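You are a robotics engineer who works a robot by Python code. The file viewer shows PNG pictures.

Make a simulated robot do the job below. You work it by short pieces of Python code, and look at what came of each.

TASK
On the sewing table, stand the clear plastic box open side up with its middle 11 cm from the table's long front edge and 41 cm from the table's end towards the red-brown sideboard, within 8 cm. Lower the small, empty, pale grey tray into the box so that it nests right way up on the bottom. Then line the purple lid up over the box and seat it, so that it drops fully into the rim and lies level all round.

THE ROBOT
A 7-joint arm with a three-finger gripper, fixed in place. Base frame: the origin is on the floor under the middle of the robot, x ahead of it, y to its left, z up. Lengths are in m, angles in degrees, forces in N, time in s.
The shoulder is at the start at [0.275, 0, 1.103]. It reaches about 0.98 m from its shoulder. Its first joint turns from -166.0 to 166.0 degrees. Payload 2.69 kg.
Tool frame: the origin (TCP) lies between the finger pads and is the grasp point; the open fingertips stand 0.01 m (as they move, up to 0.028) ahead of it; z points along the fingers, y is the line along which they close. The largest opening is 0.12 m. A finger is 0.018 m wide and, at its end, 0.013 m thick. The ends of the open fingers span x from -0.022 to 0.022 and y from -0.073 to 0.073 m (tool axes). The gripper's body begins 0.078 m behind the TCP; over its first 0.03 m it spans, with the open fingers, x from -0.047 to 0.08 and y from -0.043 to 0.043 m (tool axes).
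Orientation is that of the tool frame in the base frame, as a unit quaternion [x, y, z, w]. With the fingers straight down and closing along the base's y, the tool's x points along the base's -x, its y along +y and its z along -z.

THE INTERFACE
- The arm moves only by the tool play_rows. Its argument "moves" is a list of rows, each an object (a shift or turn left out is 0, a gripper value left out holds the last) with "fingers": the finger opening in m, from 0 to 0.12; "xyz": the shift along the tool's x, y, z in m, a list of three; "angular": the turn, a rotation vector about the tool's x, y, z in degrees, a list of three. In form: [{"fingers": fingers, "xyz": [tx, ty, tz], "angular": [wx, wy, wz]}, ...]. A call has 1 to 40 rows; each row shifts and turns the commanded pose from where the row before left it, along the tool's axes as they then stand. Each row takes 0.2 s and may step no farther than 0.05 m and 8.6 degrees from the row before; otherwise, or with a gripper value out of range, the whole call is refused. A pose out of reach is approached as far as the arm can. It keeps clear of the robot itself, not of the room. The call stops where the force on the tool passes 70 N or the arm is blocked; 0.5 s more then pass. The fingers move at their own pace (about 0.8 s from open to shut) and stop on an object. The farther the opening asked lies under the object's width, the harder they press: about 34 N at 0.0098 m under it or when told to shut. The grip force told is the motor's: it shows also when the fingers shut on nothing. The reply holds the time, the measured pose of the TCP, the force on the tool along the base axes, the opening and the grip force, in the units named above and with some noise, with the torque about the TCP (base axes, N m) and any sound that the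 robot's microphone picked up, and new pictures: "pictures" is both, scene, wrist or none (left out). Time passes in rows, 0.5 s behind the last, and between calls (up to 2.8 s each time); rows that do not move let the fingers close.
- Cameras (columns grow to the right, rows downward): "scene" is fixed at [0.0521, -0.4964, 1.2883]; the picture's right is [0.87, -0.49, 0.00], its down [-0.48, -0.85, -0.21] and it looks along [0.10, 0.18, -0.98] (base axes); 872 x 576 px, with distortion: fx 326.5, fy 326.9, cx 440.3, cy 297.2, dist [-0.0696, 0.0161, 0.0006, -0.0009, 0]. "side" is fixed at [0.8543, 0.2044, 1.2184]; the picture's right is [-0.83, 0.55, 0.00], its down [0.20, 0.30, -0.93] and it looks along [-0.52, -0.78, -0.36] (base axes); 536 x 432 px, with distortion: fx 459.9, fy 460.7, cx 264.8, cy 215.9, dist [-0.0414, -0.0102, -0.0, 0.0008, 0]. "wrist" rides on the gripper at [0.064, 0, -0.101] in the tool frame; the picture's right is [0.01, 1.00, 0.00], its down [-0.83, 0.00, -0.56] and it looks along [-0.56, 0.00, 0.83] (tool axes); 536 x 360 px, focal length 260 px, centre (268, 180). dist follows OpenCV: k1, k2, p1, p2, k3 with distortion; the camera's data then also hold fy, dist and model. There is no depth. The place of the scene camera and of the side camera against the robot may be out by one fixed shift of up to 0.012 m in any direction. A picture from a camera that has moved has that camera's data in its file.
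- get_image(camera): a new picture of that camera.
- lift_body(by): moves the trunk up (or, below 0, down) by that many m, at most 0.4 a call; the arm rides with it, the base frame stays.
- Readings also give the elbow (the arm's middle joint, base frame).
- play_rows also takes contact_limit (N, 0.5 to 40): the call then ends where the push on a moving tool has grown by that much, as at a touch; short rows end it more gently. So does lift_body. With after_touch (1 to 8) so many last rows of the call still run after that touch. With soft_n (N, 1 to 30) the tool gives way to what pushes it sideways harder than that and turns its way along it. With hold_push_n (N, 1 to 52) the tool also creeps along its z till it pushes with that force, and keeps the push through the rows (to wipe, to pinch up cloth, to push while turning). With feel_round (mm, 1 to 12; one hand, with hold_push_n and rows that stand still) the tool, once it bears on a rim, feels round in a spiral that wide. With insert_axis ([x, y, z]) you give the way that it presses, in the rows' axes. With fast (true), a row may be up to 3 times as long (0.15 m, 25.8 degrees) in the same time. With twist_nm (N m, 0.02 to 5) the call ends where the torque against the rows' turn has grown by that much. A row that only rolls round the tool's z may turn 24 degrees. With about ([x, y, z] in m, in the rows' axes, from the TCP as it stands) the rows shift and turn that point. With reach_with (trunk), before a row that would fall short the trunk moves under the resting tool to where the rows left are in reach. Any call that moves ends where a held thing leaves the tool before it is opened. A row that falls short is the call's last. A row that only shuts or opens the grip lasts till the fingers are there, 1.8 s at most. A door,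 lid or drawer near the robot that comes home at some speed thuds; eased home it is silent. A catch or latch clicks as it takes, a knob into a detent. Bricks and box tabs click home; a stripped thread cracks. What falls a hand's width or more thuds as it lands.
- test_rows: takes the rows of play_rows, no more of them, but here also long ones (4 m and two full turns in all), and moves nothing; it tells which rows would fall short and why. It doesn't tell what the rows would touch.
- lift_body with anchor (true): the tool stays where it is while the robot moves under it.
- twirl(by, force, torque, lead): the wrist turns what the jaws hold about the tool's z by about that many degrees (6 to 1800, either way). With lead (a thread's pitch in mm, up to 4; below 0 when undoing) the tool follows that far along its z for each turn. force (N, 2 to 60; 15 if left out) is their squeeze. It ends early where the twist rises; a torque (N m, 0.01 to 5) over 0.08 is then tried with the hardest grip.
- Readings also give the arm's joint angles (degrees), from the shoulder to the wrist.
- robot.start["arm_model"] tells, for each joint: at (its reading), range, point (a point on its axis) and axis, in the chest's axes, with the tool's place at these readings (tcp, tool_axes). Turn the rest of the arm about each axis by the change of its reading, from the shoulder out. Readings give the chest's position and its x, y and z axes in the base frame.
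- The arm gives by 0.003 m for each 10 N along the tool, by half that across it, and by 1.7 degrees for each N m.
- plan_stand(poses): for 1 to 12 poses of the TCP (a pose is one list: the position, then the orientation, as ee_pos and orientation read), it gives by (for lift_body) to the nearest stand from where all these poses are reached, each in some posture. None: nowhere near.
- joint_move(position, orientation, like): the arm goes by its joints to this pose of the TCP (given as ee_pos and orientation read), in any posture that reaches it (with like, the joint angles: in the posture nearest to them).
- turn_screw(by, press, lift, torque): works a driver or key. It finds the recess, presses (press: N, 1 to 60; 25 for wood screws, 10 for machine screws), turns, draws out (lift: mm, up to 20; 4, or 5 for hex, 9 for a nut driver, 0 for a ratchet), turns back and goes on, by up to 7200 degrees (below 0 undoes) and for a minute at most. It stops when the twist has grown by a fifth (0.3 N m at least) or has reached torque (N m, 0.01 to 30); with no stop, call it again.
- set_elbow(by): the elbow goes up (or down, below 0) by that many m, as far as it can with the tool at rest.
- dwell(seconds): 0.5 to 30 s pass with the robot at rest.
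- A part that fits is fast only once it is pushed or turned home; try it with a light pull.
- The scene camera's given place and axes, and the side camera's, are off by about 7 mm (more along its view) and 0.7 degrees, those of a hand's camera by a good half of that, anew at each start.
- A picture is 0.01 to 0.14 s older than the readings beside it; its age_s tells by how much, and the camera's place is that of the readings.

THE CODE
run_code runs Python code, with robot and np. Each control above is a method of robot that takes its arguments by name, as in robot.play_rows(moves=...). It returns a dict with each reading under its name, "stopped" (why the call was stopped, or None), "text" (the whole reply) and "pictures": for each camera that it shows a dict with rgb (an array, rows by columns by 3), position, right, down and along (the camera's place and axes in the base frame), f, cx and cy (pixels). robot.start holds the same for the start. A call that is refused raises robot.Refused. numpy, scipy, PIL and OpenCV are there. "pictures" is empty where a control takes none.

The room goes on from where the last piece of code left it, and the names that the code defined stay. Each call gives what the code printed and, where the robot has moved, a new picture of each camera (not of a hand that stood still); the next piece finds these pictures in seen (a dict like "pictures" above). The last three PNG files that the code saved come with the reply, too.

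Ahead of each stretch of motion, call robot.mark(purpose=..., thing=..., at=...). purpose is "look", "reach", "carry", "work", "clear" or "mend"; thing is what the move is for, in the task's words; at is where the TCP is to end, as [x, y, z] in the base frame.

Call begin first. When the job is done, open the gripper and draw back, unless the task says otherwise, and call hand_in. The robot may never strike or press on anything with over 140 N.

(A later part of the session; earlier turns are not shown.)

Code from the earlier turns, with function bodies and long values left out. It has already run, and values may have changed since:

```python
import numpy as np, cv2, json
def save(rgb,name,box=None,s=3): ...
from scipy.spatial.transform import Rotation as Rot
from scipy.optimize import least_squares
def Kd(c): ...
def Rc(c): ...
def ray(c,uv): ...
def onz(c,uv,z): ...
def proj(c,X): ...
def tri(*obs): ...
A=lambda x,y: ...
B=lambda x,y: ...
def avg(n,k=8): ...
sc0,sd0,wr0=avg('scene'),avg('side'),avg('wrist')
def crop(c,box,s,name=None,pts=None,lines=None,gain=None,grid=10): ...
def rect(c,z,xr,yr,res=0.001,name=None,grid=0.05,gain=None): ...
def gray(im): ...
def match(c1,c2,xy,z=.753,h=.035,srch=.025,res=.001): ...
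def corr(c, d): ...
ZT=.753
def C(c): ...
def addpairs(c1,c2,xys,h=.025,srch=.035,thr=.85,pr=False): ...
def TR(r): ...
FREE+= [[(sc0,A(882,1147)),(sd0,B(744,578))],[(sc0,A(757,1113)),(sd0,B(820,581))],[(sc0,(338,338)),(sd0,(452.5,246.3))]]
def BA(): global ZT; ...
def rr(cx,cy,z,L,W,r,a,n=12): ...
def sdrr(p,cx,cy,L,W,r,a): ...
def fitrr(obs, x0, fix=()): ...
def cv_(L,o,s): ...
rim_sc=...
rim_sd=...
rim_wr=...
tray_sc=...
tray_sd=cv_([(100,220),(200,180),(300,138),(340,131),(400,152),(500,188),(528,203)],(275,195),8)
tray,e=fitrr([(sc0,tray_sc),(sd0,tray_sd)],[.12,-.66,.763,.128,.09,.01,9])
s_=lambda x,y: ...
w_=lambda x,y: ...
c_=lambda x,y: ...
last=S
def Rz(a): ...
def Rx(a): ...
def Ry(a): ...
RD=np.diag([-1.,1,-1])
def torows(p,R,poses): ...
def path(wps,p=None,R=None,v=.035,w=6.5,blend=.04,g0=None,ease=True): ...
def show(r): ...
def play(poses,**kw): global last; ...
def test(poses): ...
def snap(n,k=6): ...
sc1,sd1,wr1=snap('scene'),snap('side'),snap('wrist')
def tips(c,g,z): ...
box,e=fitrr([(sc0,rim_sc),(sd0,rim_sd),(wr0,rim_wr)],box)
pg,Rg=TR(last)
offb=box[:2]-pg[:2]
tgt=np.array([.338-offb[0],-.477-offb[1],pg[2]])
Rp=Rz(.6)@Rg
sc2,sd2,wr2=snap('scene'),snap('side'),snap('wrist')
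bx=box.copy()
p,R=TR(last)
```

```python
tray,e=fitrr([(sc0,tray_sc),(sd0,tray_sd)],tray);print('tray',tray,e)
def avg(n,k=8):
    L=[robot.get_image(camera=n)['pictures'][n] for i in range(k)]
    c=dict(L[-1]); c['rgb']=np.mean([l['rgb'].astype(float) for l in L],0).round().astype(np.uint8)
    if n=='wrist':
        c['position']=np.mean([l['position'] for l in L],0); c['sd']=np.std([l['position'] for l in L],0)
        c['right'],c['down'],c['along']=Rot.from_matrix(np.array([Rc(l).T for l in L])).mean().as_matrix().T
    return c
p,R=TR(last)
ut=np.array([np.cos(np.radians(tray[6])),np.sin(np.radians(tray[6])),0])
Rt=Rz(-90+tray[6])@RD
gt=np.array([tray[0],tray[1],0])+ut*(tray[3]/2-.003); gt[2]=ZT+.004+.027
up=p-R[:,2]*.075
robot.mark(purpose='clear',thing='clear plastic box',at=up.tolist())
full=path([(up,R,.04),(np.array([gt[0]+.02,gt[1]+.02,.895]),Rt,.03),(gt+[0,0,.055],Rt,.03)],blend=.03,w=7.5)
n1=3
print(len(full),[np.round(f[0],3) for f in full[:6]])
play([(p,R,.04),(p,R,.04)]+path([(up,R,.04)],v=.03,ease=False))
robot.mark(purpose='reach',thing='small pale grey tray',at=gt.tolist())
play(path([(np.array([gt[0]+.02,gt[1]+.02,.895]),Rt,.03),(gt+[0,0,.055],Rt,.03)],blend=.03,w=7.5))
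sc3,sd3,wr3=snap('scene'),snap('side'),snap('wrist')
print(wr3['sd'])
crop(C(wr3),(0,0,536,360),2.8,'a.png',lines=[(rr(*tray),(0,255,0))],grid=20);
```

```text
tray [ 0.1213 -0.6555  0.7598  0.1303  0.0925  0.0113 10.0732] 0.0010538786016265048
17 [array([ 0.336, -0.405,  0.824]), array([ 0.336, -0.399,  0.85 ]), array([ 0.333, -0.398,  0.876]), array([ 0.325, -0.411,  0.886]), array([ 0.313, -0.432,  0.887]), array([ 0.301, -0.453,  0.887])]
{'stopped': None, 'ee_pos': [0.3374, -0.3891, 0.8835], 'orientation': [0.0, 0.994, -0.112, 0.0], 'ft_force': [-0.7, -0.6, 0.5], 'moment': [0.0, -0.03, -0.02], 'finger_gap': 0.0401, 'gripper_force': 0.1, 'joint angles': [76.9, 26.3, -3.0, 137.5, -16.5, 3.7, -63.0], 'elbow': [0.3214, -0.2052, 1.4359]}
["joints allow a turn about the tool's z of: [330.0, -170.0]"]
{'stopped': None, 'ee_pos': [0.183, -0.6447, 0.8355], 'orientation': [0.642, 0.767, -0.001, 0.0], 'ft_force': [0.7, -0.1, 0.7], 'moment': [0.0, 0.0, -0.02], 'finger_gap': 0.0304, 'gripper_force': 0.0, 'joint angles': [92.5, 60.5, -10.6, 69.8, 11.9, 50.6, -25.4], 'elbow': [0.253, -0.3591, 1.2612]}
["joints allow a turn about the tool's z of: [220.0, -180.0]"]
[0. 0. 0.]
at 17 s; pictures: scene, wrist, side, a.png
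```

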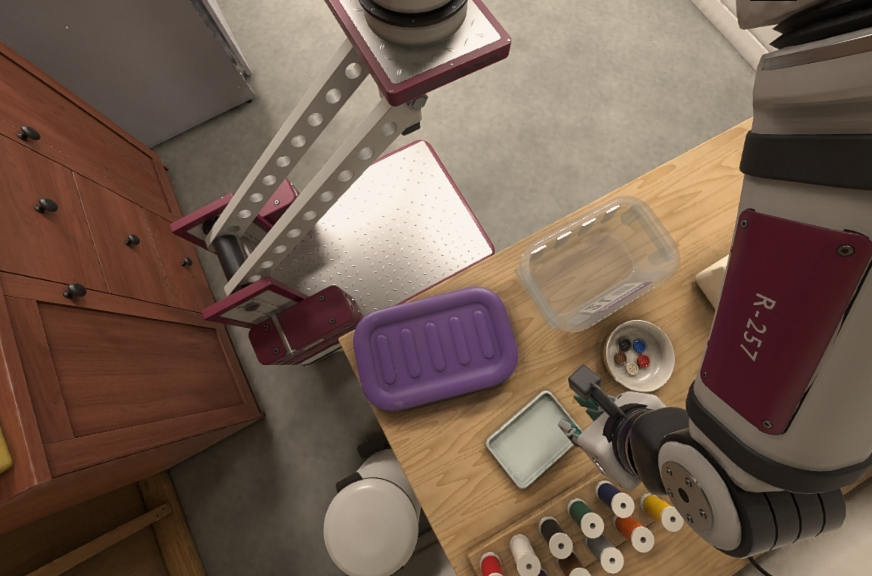

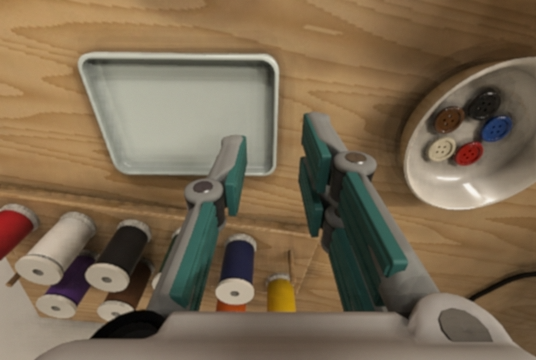

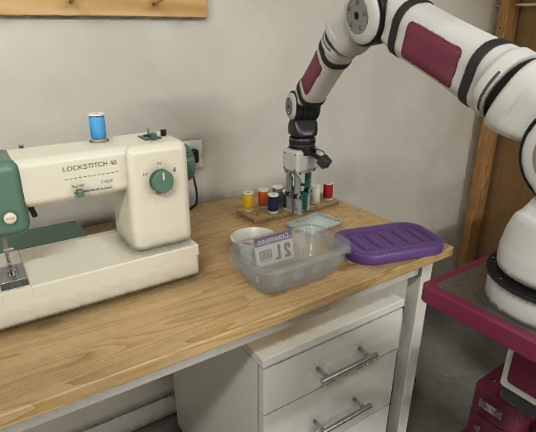

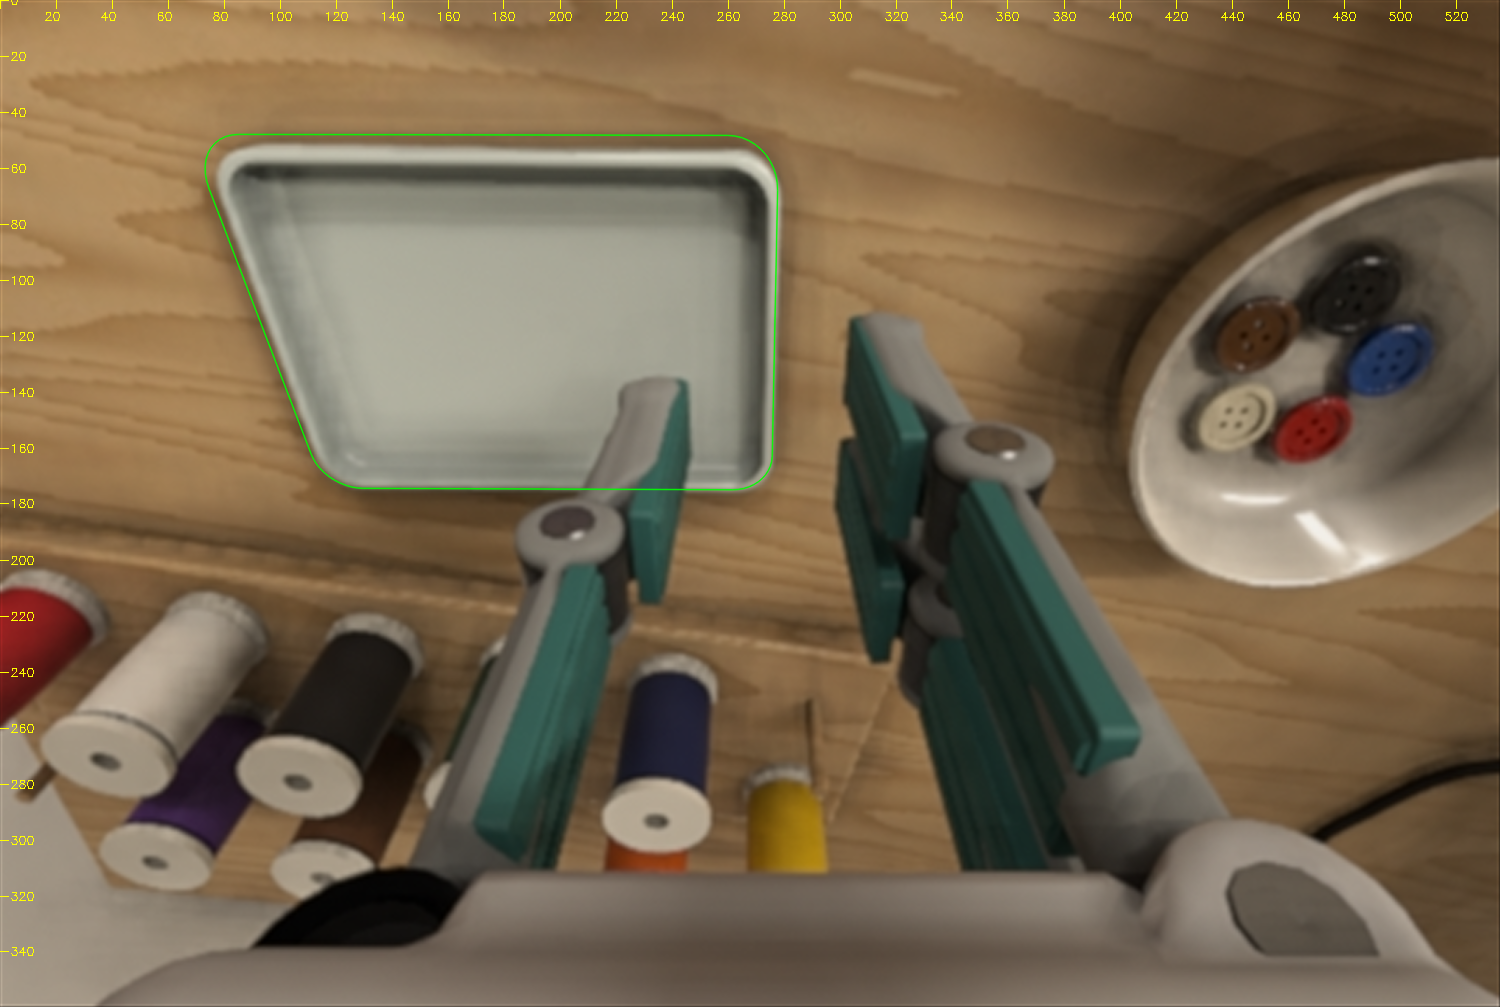

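```python
for c in(wr1,wr2,wr3):
    p,R=c['tcp']; print(R.T@(c['position']-p))
print(addpairs(wr3,sc0,[(.07,-.595),(.13,-.585),(.21,-.585),(.225,-.62),(.02,-.62),(.01,-.68),(.24,-.59),(.26,-.74),(.235,-.69)],h=.014,srch=.01,pr=True,thr=.8))
W3=lambda x,y:(x/2.8,y/2.8)
FREE+=[[(wr3,W3(656,821)),(sc0,A(757,1113)),(sd0,B(820,581))],[(wr3,W3(297,782)),(sc0,A(602,1215))],[(wr3,W3(105,762)),(sc0,A(522,1266))],
 [(wr3,W3(1355,294)),(sc0,A(762,712))],[(wr3,W3(1391,360)),(sc0,A(797,715))],[(wr3,W3(1313,429)),(sc0,A(808,752))],[(wr3,W3(1237,417)),(sc0,A(780,772))],[(wr3,W3(1258,335)),(sc0,A(750,746))]]
BA()
tray_w3=[W3(*u) for u in [(218,180),(235,152),(270,145),(500,147),(730,150),(765,163),(779,200),(776,330),(772,460),(760,484),(735,490),(560,487),(365,486),(330,474),(314,450),(265,315)]]
tray,e=fitrr([(sc0,tray_sc),(sd0,tray_sd),(wr3,tray_w3)],tray);print('tray',tray,e)
print('tray wrist only',fitrr([(wr3,tray_w3)],tray,fix=(2,)))
crop(C(wr3),(70,40,300,185),6,'a.png',gain=1.8);
crop(C(sc3),(505,180,700,345),7,'b.png',gain=1.8);
crop(C(sd3),(220,205,365,305),10,'c.png',gain=1.8);
```

```text
[ 0.0643 -0.0012 -0.102 ]
[ 0.0635  0.0002 -0.1017]
[ 0.0628 -0.001  -0.1004]
(0.07, -0.595) [ 0.7811 -0.0063  0.0082]
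(0.13, -0.585) [ 0.6686 -0.01    0.01  ]
(0.21, -0.585) [ 0.449 -0.01   0.01 ]
(0.225, -0.62) [ 0.8843 -0.001   0.0016]
(0.02, -0.62) [ 0.3285 -0.01   -0.0022]
(0.01, -0.68) [ 0.5554 -0.0083 -0.0009]
(0.24, -0.59) [ 0.5431 -0.01    0.0039]
(0.26, -0.74) [ 0.4482 -0.0069 -0.0026]
(0.235, -0.69) [0.4711 0.01   0.0089]
1
scene [-2.6744 -6.5934  5.7951] [-0.6132 -0.4132 -0.4518]
side [-1.201   3.1106 -7.643 ] [-0.0947  0.113  -0.1993]
wrist [-1.9303 -2.6794 -4.4645] [ 0.0984 -0.3196  0.0851]
ZT 0.7490496065925341 0.0007745701416712427 rms 0.46967524956148454 178
tray [ 0.1221 -0.6568  0.76    0.1297  0.0912  0.0107 10.0668] 0.0010184689871311548
tray wrist only (array([ 0.1224, -0.6567,  0.76  ,  0.1288,  0.0895,  0.0101,  9.7811]), np.float64(0.00026813678199950945))
at 17 s; pictures: a.png, b.png, c.png
```

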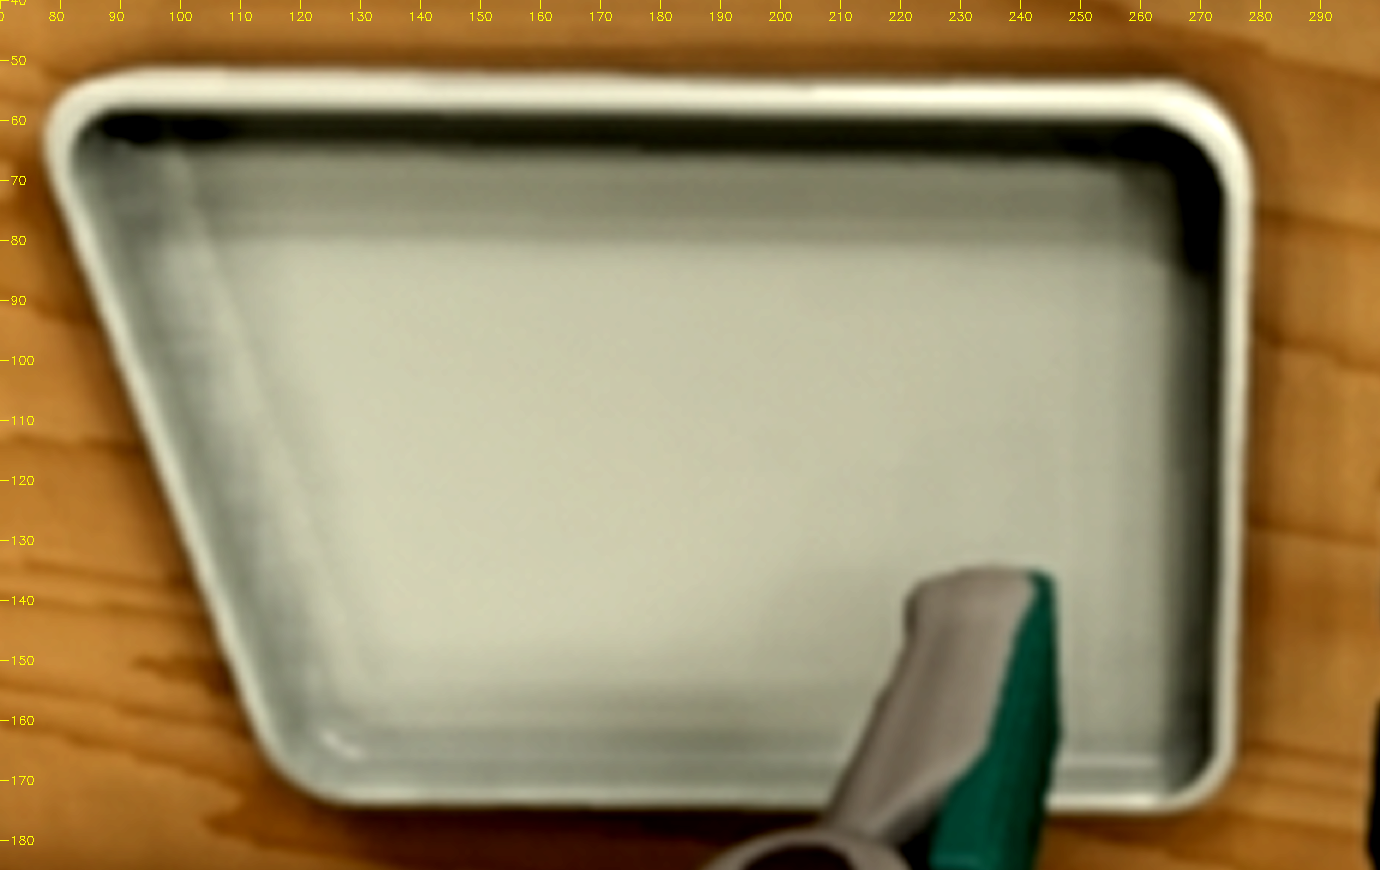

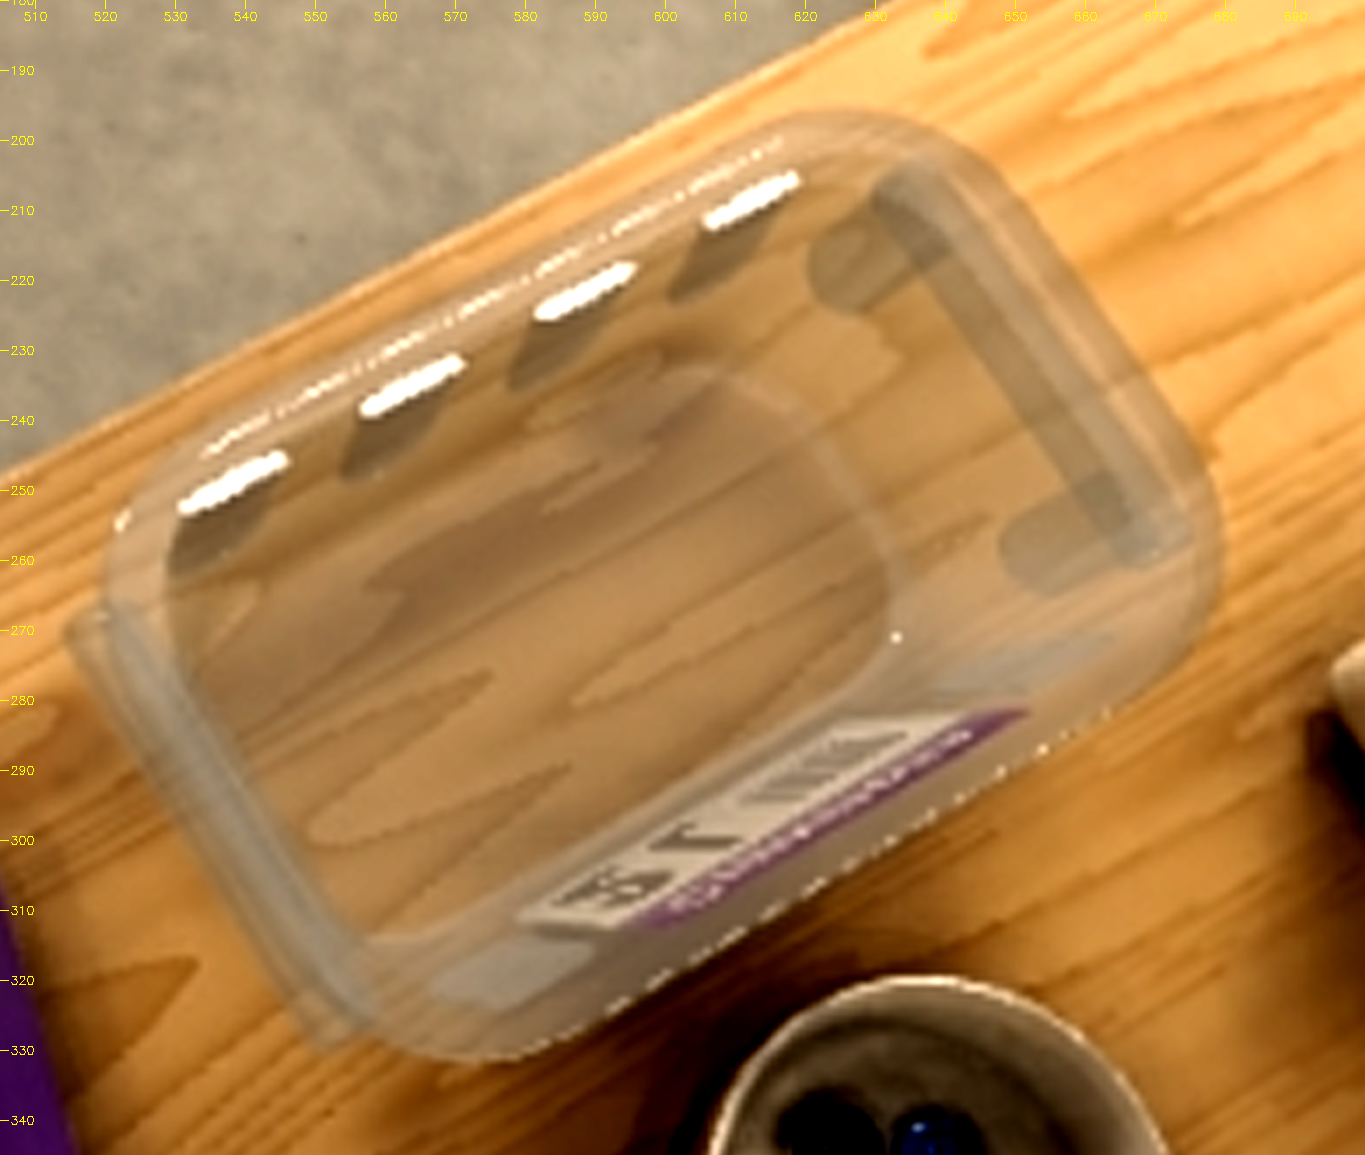

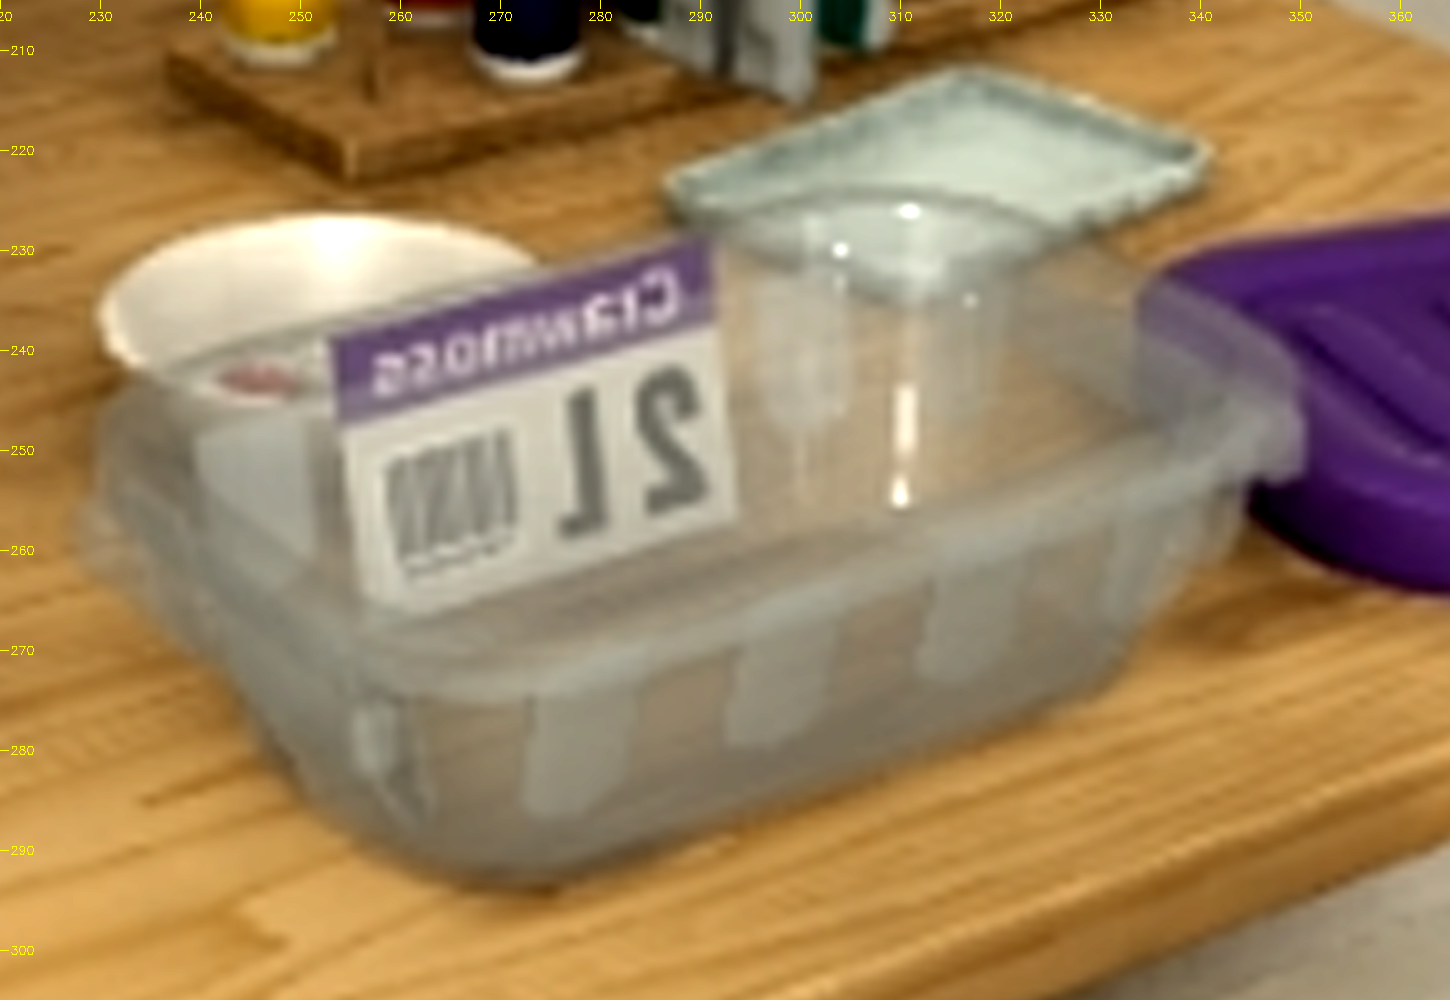

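```python
rim_sc3=cv_([(103,570),(125,505),(200,428),(400,318),(600,210),(760,128),(860,108),(950,135),(1020,205),(1110,330),(1200,455),(1224,550),(1200,630),(1120,700),(950,805),(750,925),(560,1040),(470,1063),(400,1048)],(505,180),7)
rim_sd3=cv_([(97,440),(120,390),(220,345),(500,275),(760,205),(880,187),(990,210),(1130,280),(1270,350)],(220,205),10)
box3,e=fitrr([(sc3,rim_sc3),(sd3,rim_sd3)],[.338,-.477,.819,.238,.151,.045,0]);print(box3,e)
print(fitrr([(sc3,rim_sc3)],[.338,-.477,.819,.238,.151,.045,0],fix=(2,)))
tray=np.array([.1224,-.6567,.76,.1288,.0895,.0101,9.8])
ut=np.array([np.cos(np.radians(tray[6])),np.sin(np.radians(tray[6])),0])
TT=14
Rt=Rz(-90+tray[6])@Rx(-TT)@RD; print(Rt[:,2])
tip=np.array([tray[0],tray[1],ZT+.003])+ut*.0600
gt=tip-Rt[:,2]*.027
robot.mark(purpose='reach',thing='small pale grey tray',at=gt.tolist())
play(path([(gt-Rt[:,2]*.03,Rt,.018),(gt-Rt[:,2]*.012,Rt,.016)],v=.02,blend=.01))
play([(gt-Rt[:,2]*d,Rt,.016) for d in(.007,.004,.002,0,-.002)],contact_limit=2)
wr4=snap('wrist'); crop(C(wr4),(0,40,400,280),3.5,'a.png',lines=[(rr(*tray),(0,255,0))],grid=20);
```

```text
[ 0.3397 -0.4725  0.8194  0.2335  0.1494  0.0372  0.1537] 0.0012774356241929514
(array([ 0.338 , -0.4722,  0.819 ,  0.2404,  0.1488,  0.0423,  0.126 ]), np.float64(0.0004053143185134912))
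[-0.2384 -0.0412 -0.9703]
{'stopped': None, 'ee_pos': [0.1913, -0.6455, 0.7897], 'orientation': [0.641, 0.758, -0.092, -0.08], 'ft_force': [1.1, -0.3, -0.5], 'moment': [-0.01, -0.03, -0.01], 'finger_gap': 0.0157, 'gripper_force': 0.0, 'joint angles': [81.4, 65.2, -19.9, 72.8, 6.4, 41.4, -13.9], 'elbow': [0.3165, -0.3709, 1.2323]}
["joints allow a turn about the tool's z of: [220.0, -190.0]"]
{'stopped': "stopped in row 4: the force on the tool changed by as much as was asked; the commanded pose now lies on the row's line, as far along as the tool got", 'ee_pos': [0.188, -0.6453, 0.782], 'orientation': [0.638, 0.761, -0.091, -0.076], 'ft_force': [-0.6, -0.1, 0.0], 'moment': [-0.01, 0.01, 0.0], 'finger_gap': 0.0157, 'gripper_force': 0.1, 'joint angles': [82.1, 65.8, -19.4, 72.7, 6.5, 40.4, -14.9], 'elbow': [0.3116, -0.3722, 1.2325]}
["joints allow a turn about the tool's z of: [220.0, -190.0]", "stopped in row 4: the force on the tool changed by as much as was asked; the commanded pose now lies on the row's line, as far along as the tool got"]
at 20 s; pictures: scene, wrist, side, a.png
```

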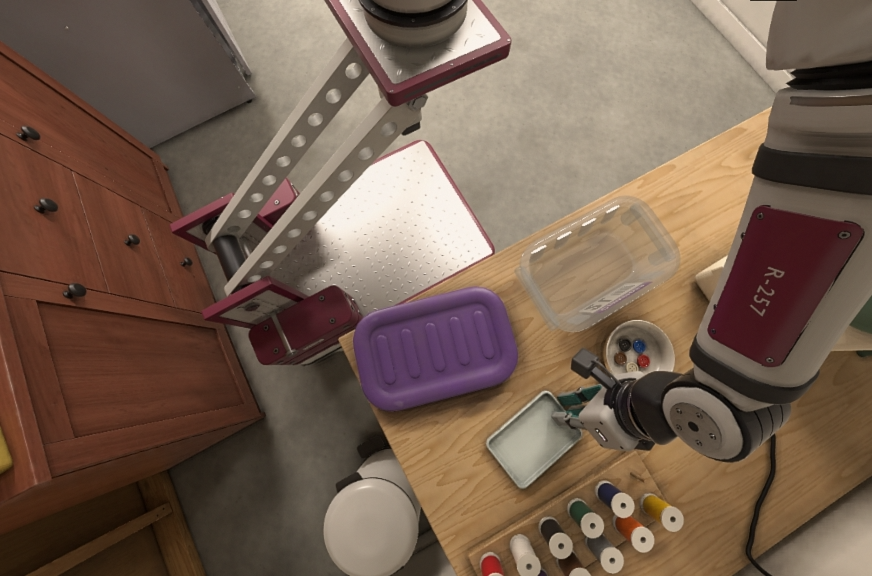

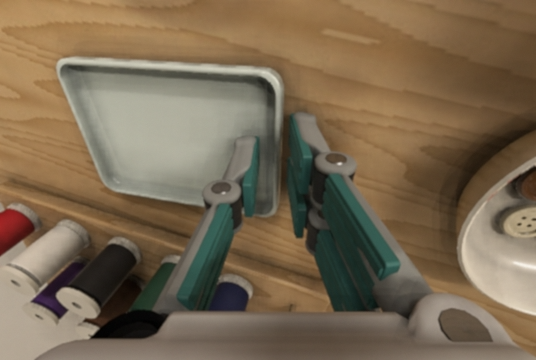

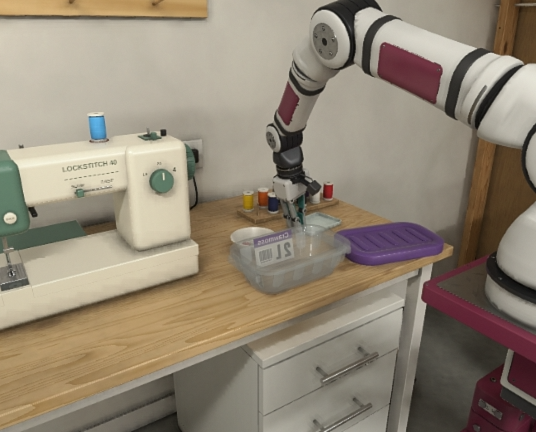

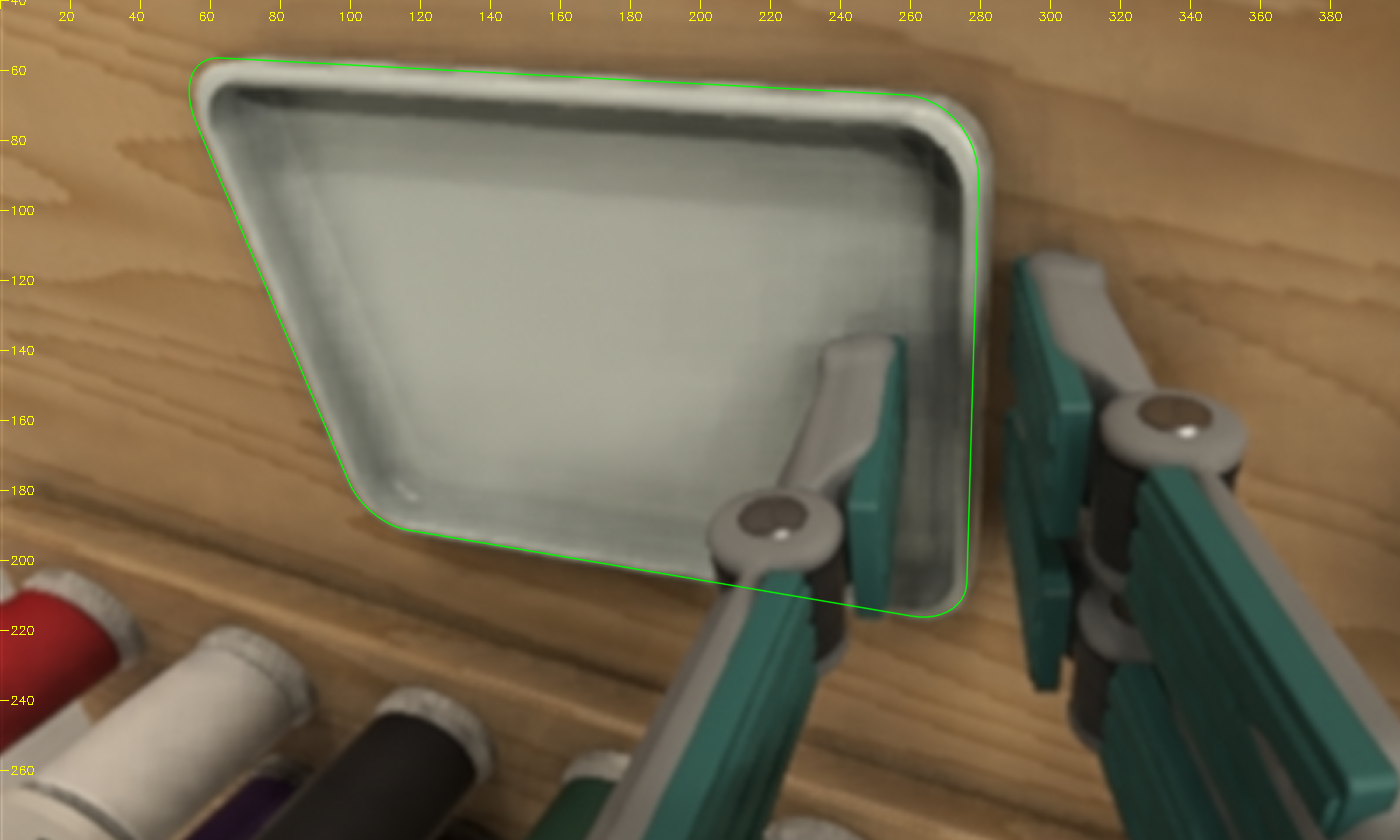

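```python
def rows(rs,**kw):
    global last
    last=robot.play_rows(moves=rs,**kw); show(last); return last
rows([{'fingers':.009},{'xyz':[0,.0004,.0016],'fingers':.009},{'xyz':[0,0,.0008],'fingers':0.0},{'fingers':0.0},{'fingers':0.0}])
wr5=snap('wrist'); crop(C(wr5),(0,40,400,280),3.5,'a.png',lines=[(rr(*tray),(0,255,0))],grid=20);
```

```text
{'stopped': None, 'ee_pos': [0.1881, -0.6455, 0.7788], 'orientation': [0.638, 0.76, -0.095, -0.076], 'ft_force': [-0.7, -0.3, 2.7], 'moment': [0.03, 0.0, 0.0], 'finger_gap': 0.0031, 'gripper_force': 30.7, 'joint angles': [81.9, 65.9, -19.6, 73.1, 6.5, 39.7, -14.6], 'elbow': [0.3148, -0.3687, 1.2279]}
['mean force: [-0.12, -0.81, 2.01]', "joints allow a turn about the tool's z of: [220.0, -190.0]"]
at 22 s; pictures: scene, wrist, side, a.png
```

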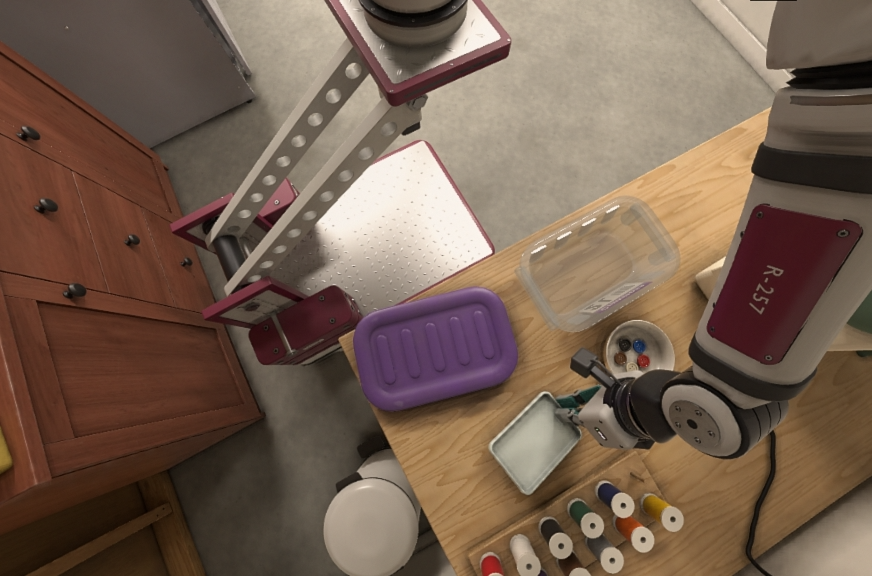

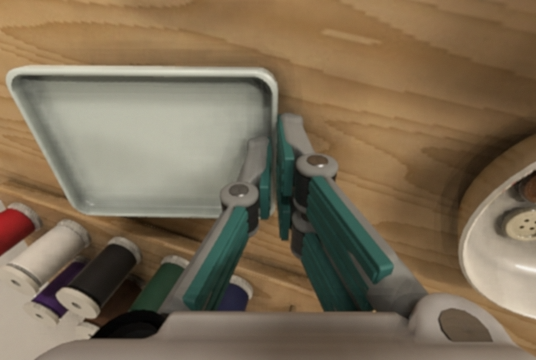

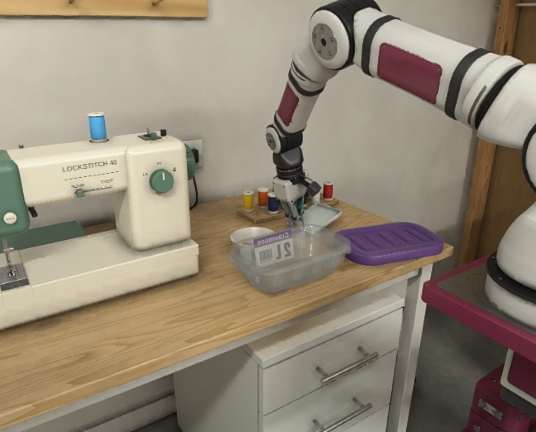

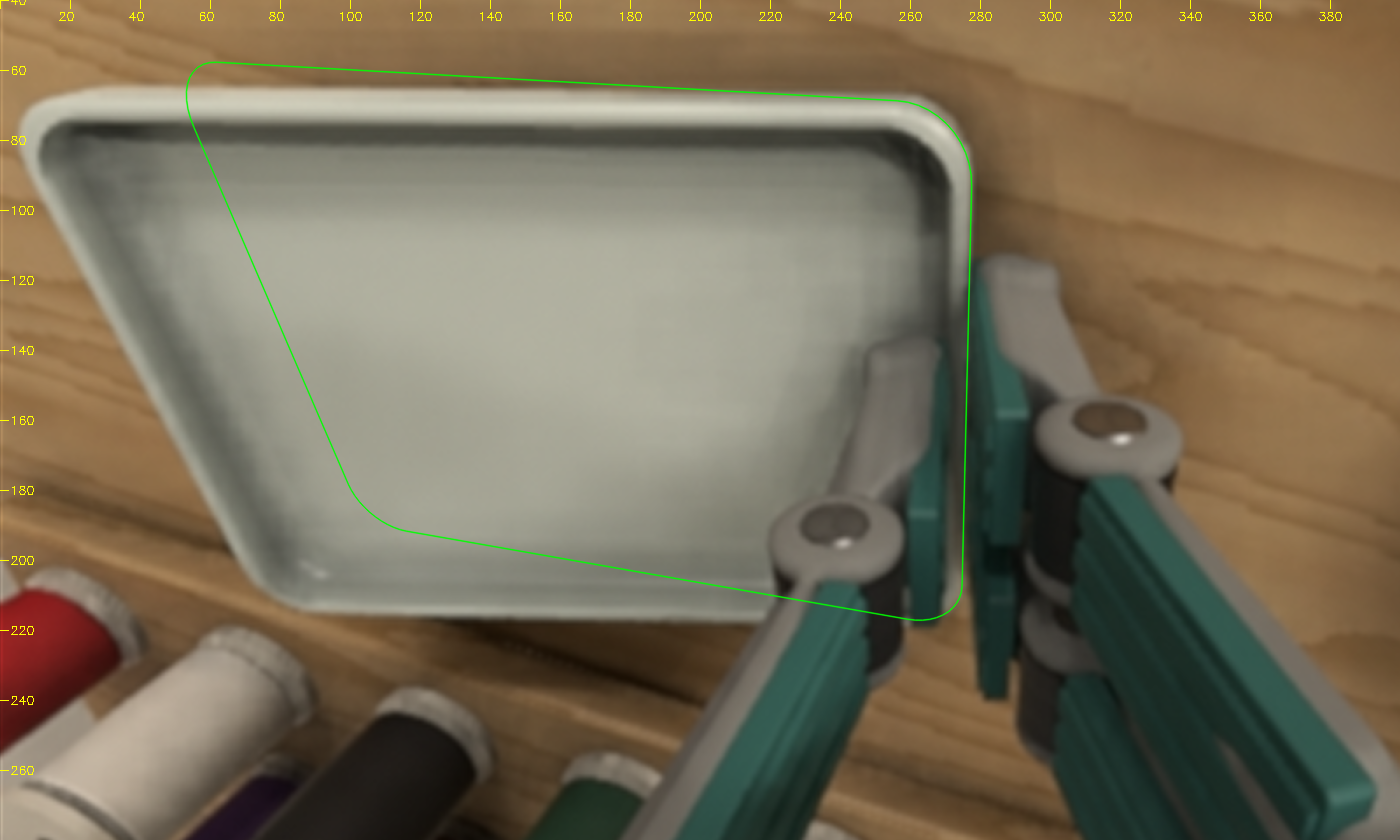

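```python
def fit6(obs,T0,R0_,L,W,r,prior=None,free=False):
    rs=[ray(C(c),uv) for c,Ls in obs for uv in Ls]; O=np.array([x[0] for x in rs]);V=np.array([x[1] for x in rs])
    def f(x):
        Q=R0_@Rot.from_rotvec(x[3:6]).as_matrix(); o=(O-(T0+x[:3]))@Q; v=V@Q
        res=sdrr(o-v*(o[:,2]/v[:,2])[:,None],0,0,L,W,r,0)/.0005
        if prior is not None: res=np.r_[res,x/np.array(prior)]
        return res
    s=least_squares(f,np.zeros(6),x_scale=[.01]*3+[.1]*3)
    return T0+s.x[:3],R0_@Rot.from_rotvec(s.x[3:]).as_matrix(),np.sqrt(np.mean(s.fun**2))*.0005
def rr6(T,Q,L,W,r,dz=0): return rr(0,0,dz,L,W,r,0)@Q.T+T
pts=cv_([(21,135),(35,103),(90,88),(500,91),(880,95),(930,103),(963,135),(973,180),(968,320),(760,623),(550,618),(320,613),(275,600),(250,565),(140,360),(30,165)],(0,40),3.5)
p,R=TR(last)
Tt,Qt,e=fit6([(wr5,pts)],np.array([.122,-.657,.775]),Rz(9.8)@Ry(14),.1288,.0895,.0101)
tT=R.T@(Tt-p); tQ=R.T@Qt
print(Tt,e,'in tool',tT,'\n',tQ, Rot.from_matrix(Qt).as_euler('ZYX',degrees=True))
fl=cv_([(400,530),(560,420),(650,370),(720,367),(800,410),(860,490),(895,570),(888,640),(840,700),(700,790),(520,900),(440,935)][2:],(505,180),7)
print('floor',fitrr([(sc3,fl)],[.338,-.4722,ZT+.003,.18,.095,.025,0.1],fix=(0,1,2,6)))
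```

```text
[ 0.1243 -0.6556  0.774 ] 0.0003744702895194996 in tool [ 0.0012 -0.0615  0.0203] 
 [[ 0.0086  0.9999  0.0077]
 [ 0.9992 -0.0083 -0.0379]
 [-0.0378  0.008  -0.9993]] [10.4489 11.8106 -0.6708]
floor (array([ 0.338 , -0.4722,  0.752 ,  0.1871,  0.0978,  0.0417,  0.1   ]), np.float64(0.0006004374304179132))
at 22 s; pictures: none, as the robot has not moved
```

```python
box3=np.array([.338,-.4722,.819,.2404,.1488,.0423,.13])
Qd=Rz(box3[6]); Rin=Qd@tQ.T
def tcp_for(Tc): return np.array(Tc)-Rin@tT
fin=tcp_for([box3[0]-.001,box3[1],ZT+.003+.011]); print(fin)
p,R=TR(last)
robot.mark(purpose='carry',thing='small pale grey tray',at=fin.tolist())
Rm=Rz(tray[6])@tQ.T
play(path([(p+[0,0,.06],Rm,None),(p+[.03,.03,.115],Rm,None),(fin+[0,0,.11],Rin,None),(fin+[0,0,.07],Rin,None)],v=.03,blend=.03))
sc6,sd6,wr6=snap('scene'),snap('side'),snap('wrist')
p,R=TR(last); tl=rr6(p+R@tT,R@tQ,.1288,.0895,.0101)
L=[(rr(*box3),(0,255,0)),(tl,(255,0,0)),(rr(box3[0],box3[1],ZT+.003,.187,.098,.04,.13),(0,0,255))]
crop(C(wr6),(0,0,536,360),2.8,'a.png',lines=L,grid=20,gain=1.5);
crop(C(sc6),(505,180,700,345),6,'b.png',lines=L,gain=1.3);
```

```text
[ 0.3992 -0.4739  0.781 ]
{'stopped': None, 'ee_pos': [0.3983, -0.474, 0.8503], 'orientation': [0.708, 0.706, -0.008, -0.017], 'ft_force': [0.4, 0.1, -0.4], 'moment': [0.06, -0.05, 0.02], 'finger_gap': 0.0031, 'gripper_force': 30.3, 'joint angles': [63.4, 42.4, -14.5, 108.9, 15.2, 31.7, 2.8], 'elbow': [0.3968, -0.2678, 1.3664]}
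["joints allow a turn about the tool's z of: [210.0, -240.0]"]
at 25 s; pictures: scene, wrist, side, a.png, b.png
```

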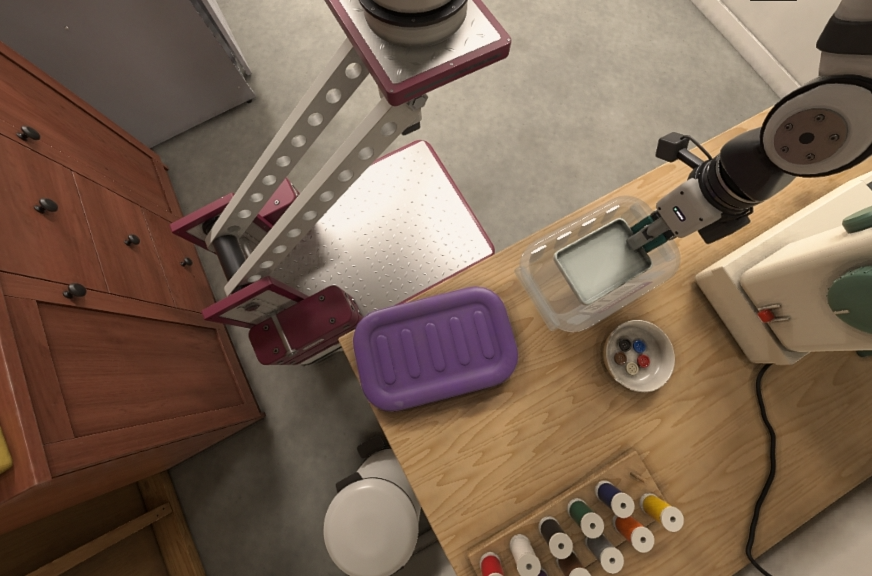

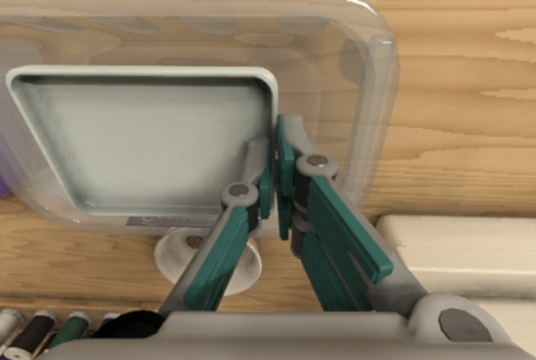

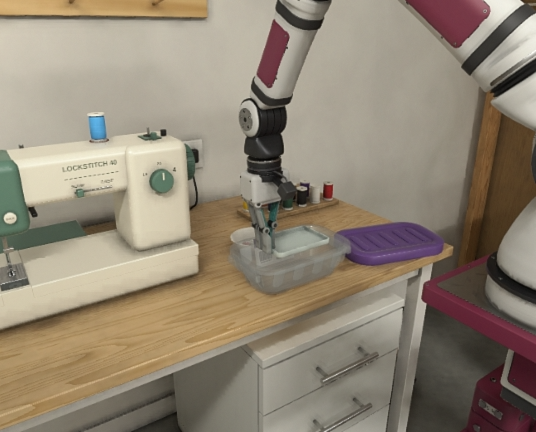

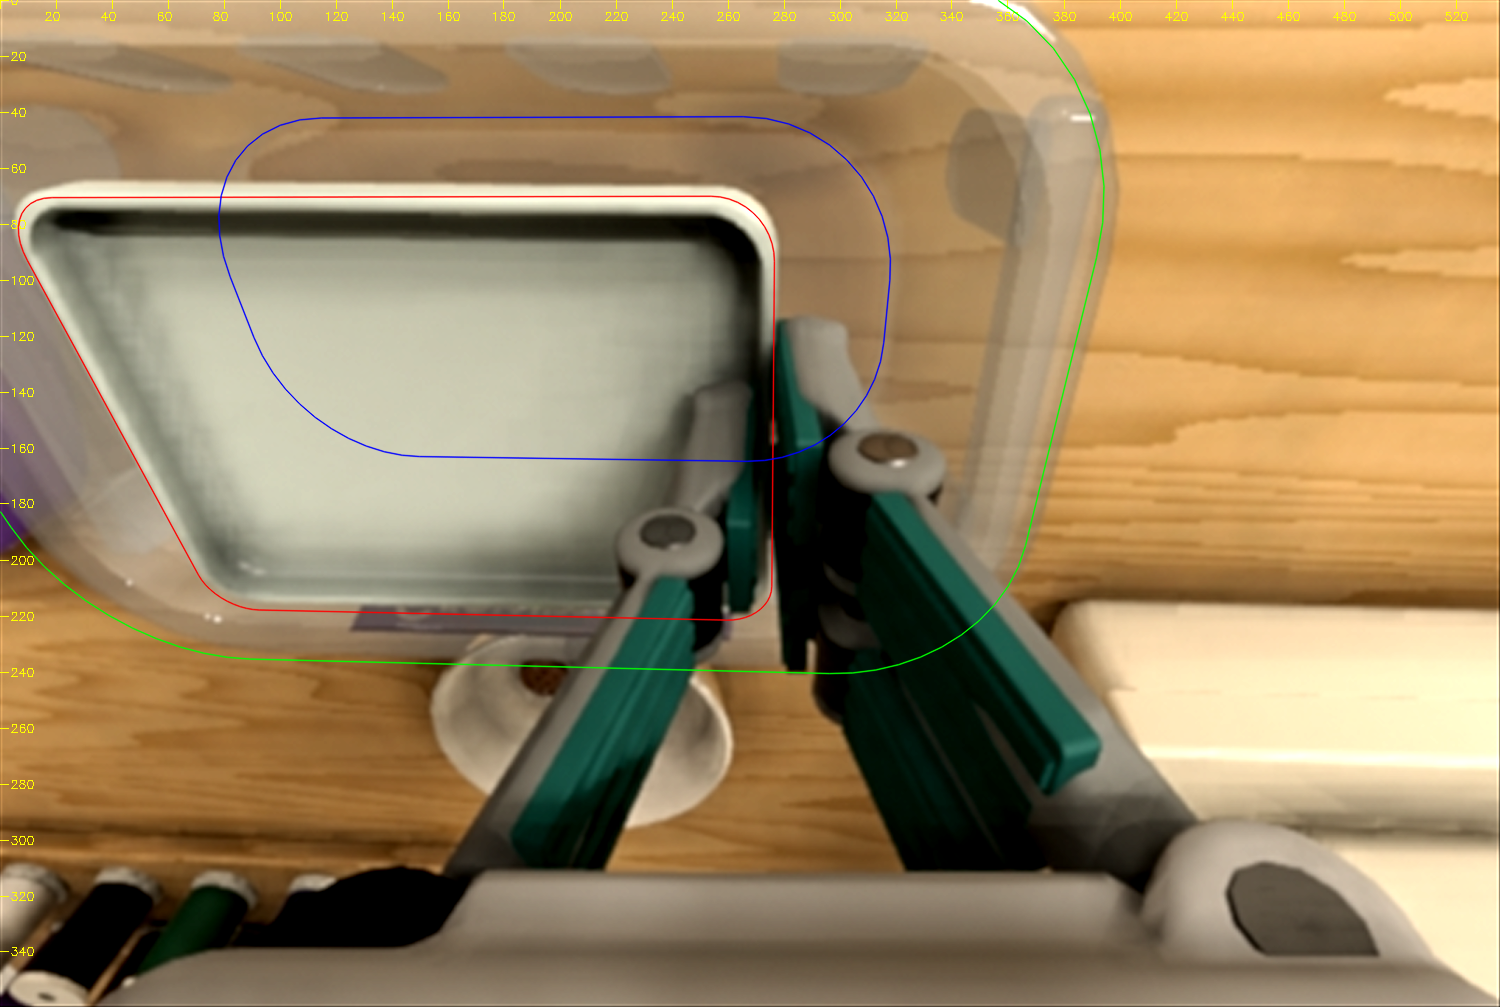

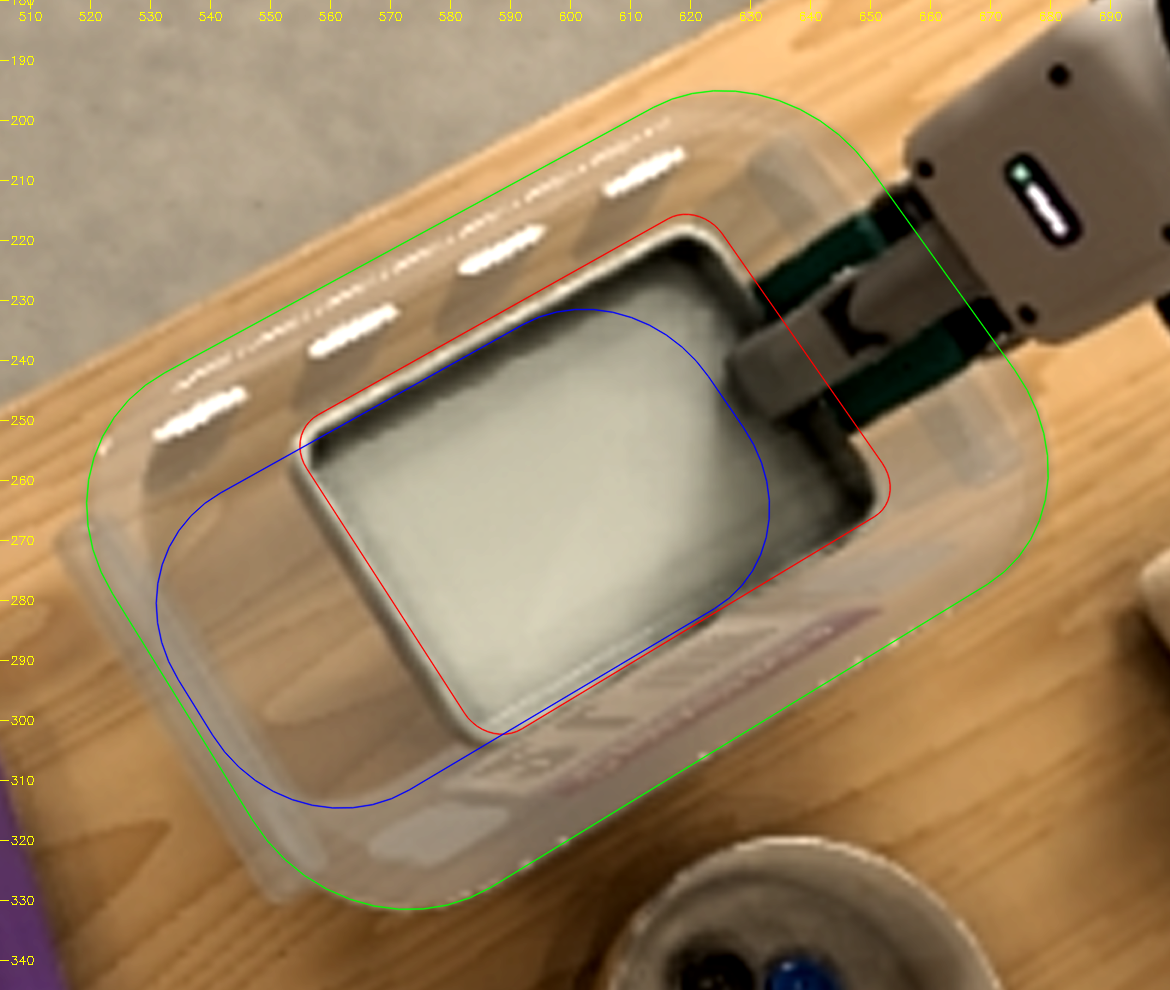

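```python
p,R=TR(last)
def rel(dws,g=None):
    p,R=TR(last); return [{'xyz':[float(v) for v in R.T@np.array(d)],**({} if g is None else {'fingers':g})} for d in dws]
rows(rel([[.0005,.0005,-.012],[.0005,.0005,-.018],[0,0,-.015],[0,0,-.008]]))
rows(rel([[0,0,-.005],[0,0,-.004],[0,0,-.003],[0,0,-.002],[0,0,-.002],[0,0,-.002],[0,0,-.002],[0,0,-.002]]),contact_limit=2.5)
sc7,sd7,wr7=snap('scene'),snap('side'),snap('wrist')
p,R=TR(last); tl=rr6(p+R@tT,R@tQ,.1288,.0895,.0101); print(p+R@tT)
L=[(rr(*box3),(0,255,0)),(tl,(255,0,0))]
crop(C(wr7),(0,0,536,360),2.8,'a.png',grid=20,gain=1.5);
crop(C(sc7),(505,180,700,345),6,'b.png',lines=L,gain=1.3);
crop(C(sd7),(220,205,365,305),8,'c.png',lines=L,gain=1.8);
```

```text
{'stopped': None, 'ee_pos': [0.3991, -0.4729, 0.798], 'orientation': [0.708, 0.706, -0.008, -0.017], 'ft_force': [0.0, 0.2, -0.4], 'moment': [0.0, 0.0, -0.02], 'finger_gap': 0.0031, 'gripper_force': 30.8, 'joint angles': [65.0, 48.5, -12.2, 108.4, 16.9, 26.0, 1.6], 'elbow': [0.4035, -0.2923, 1.3353]}
["joints allow a turn about the tool's z of: [210.0, -240.0]"]
{'stopped': "stopped in row 6: the force on the tool changed by as much as was asked; the commanded pose now lies on the row's line, as far along as the tool got", 'ee_pos': [0.399, -0.4721, 0.7845], 'orientation': [0.708, 0.706, -0.01, -0.017], 'ft_force': [1.1, 0.1, 0.6], 'moment': [-0.03, 0.01, -0.04], 'finger_gap': 0.0031, 'gripper_force': 31.1, 'joint angles': [65.2, 50.3, -11.8, 107.7, 17.2, 24.8, 1.6], 'elbow': [0.4041, -0.2979, 1.326]}
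["joints allow a turn about the tool's z of: [210.0, -240.0]", "stopped in row 6: the force on the tool changed by as much as was asked; the commanded pose now lies on the row's line, as far along as the tool got"]
[ 0.3368 -0.4705  0.7666]
at 28 s; pictures: scene, wrist, side, a.png, b.png, c.png
```

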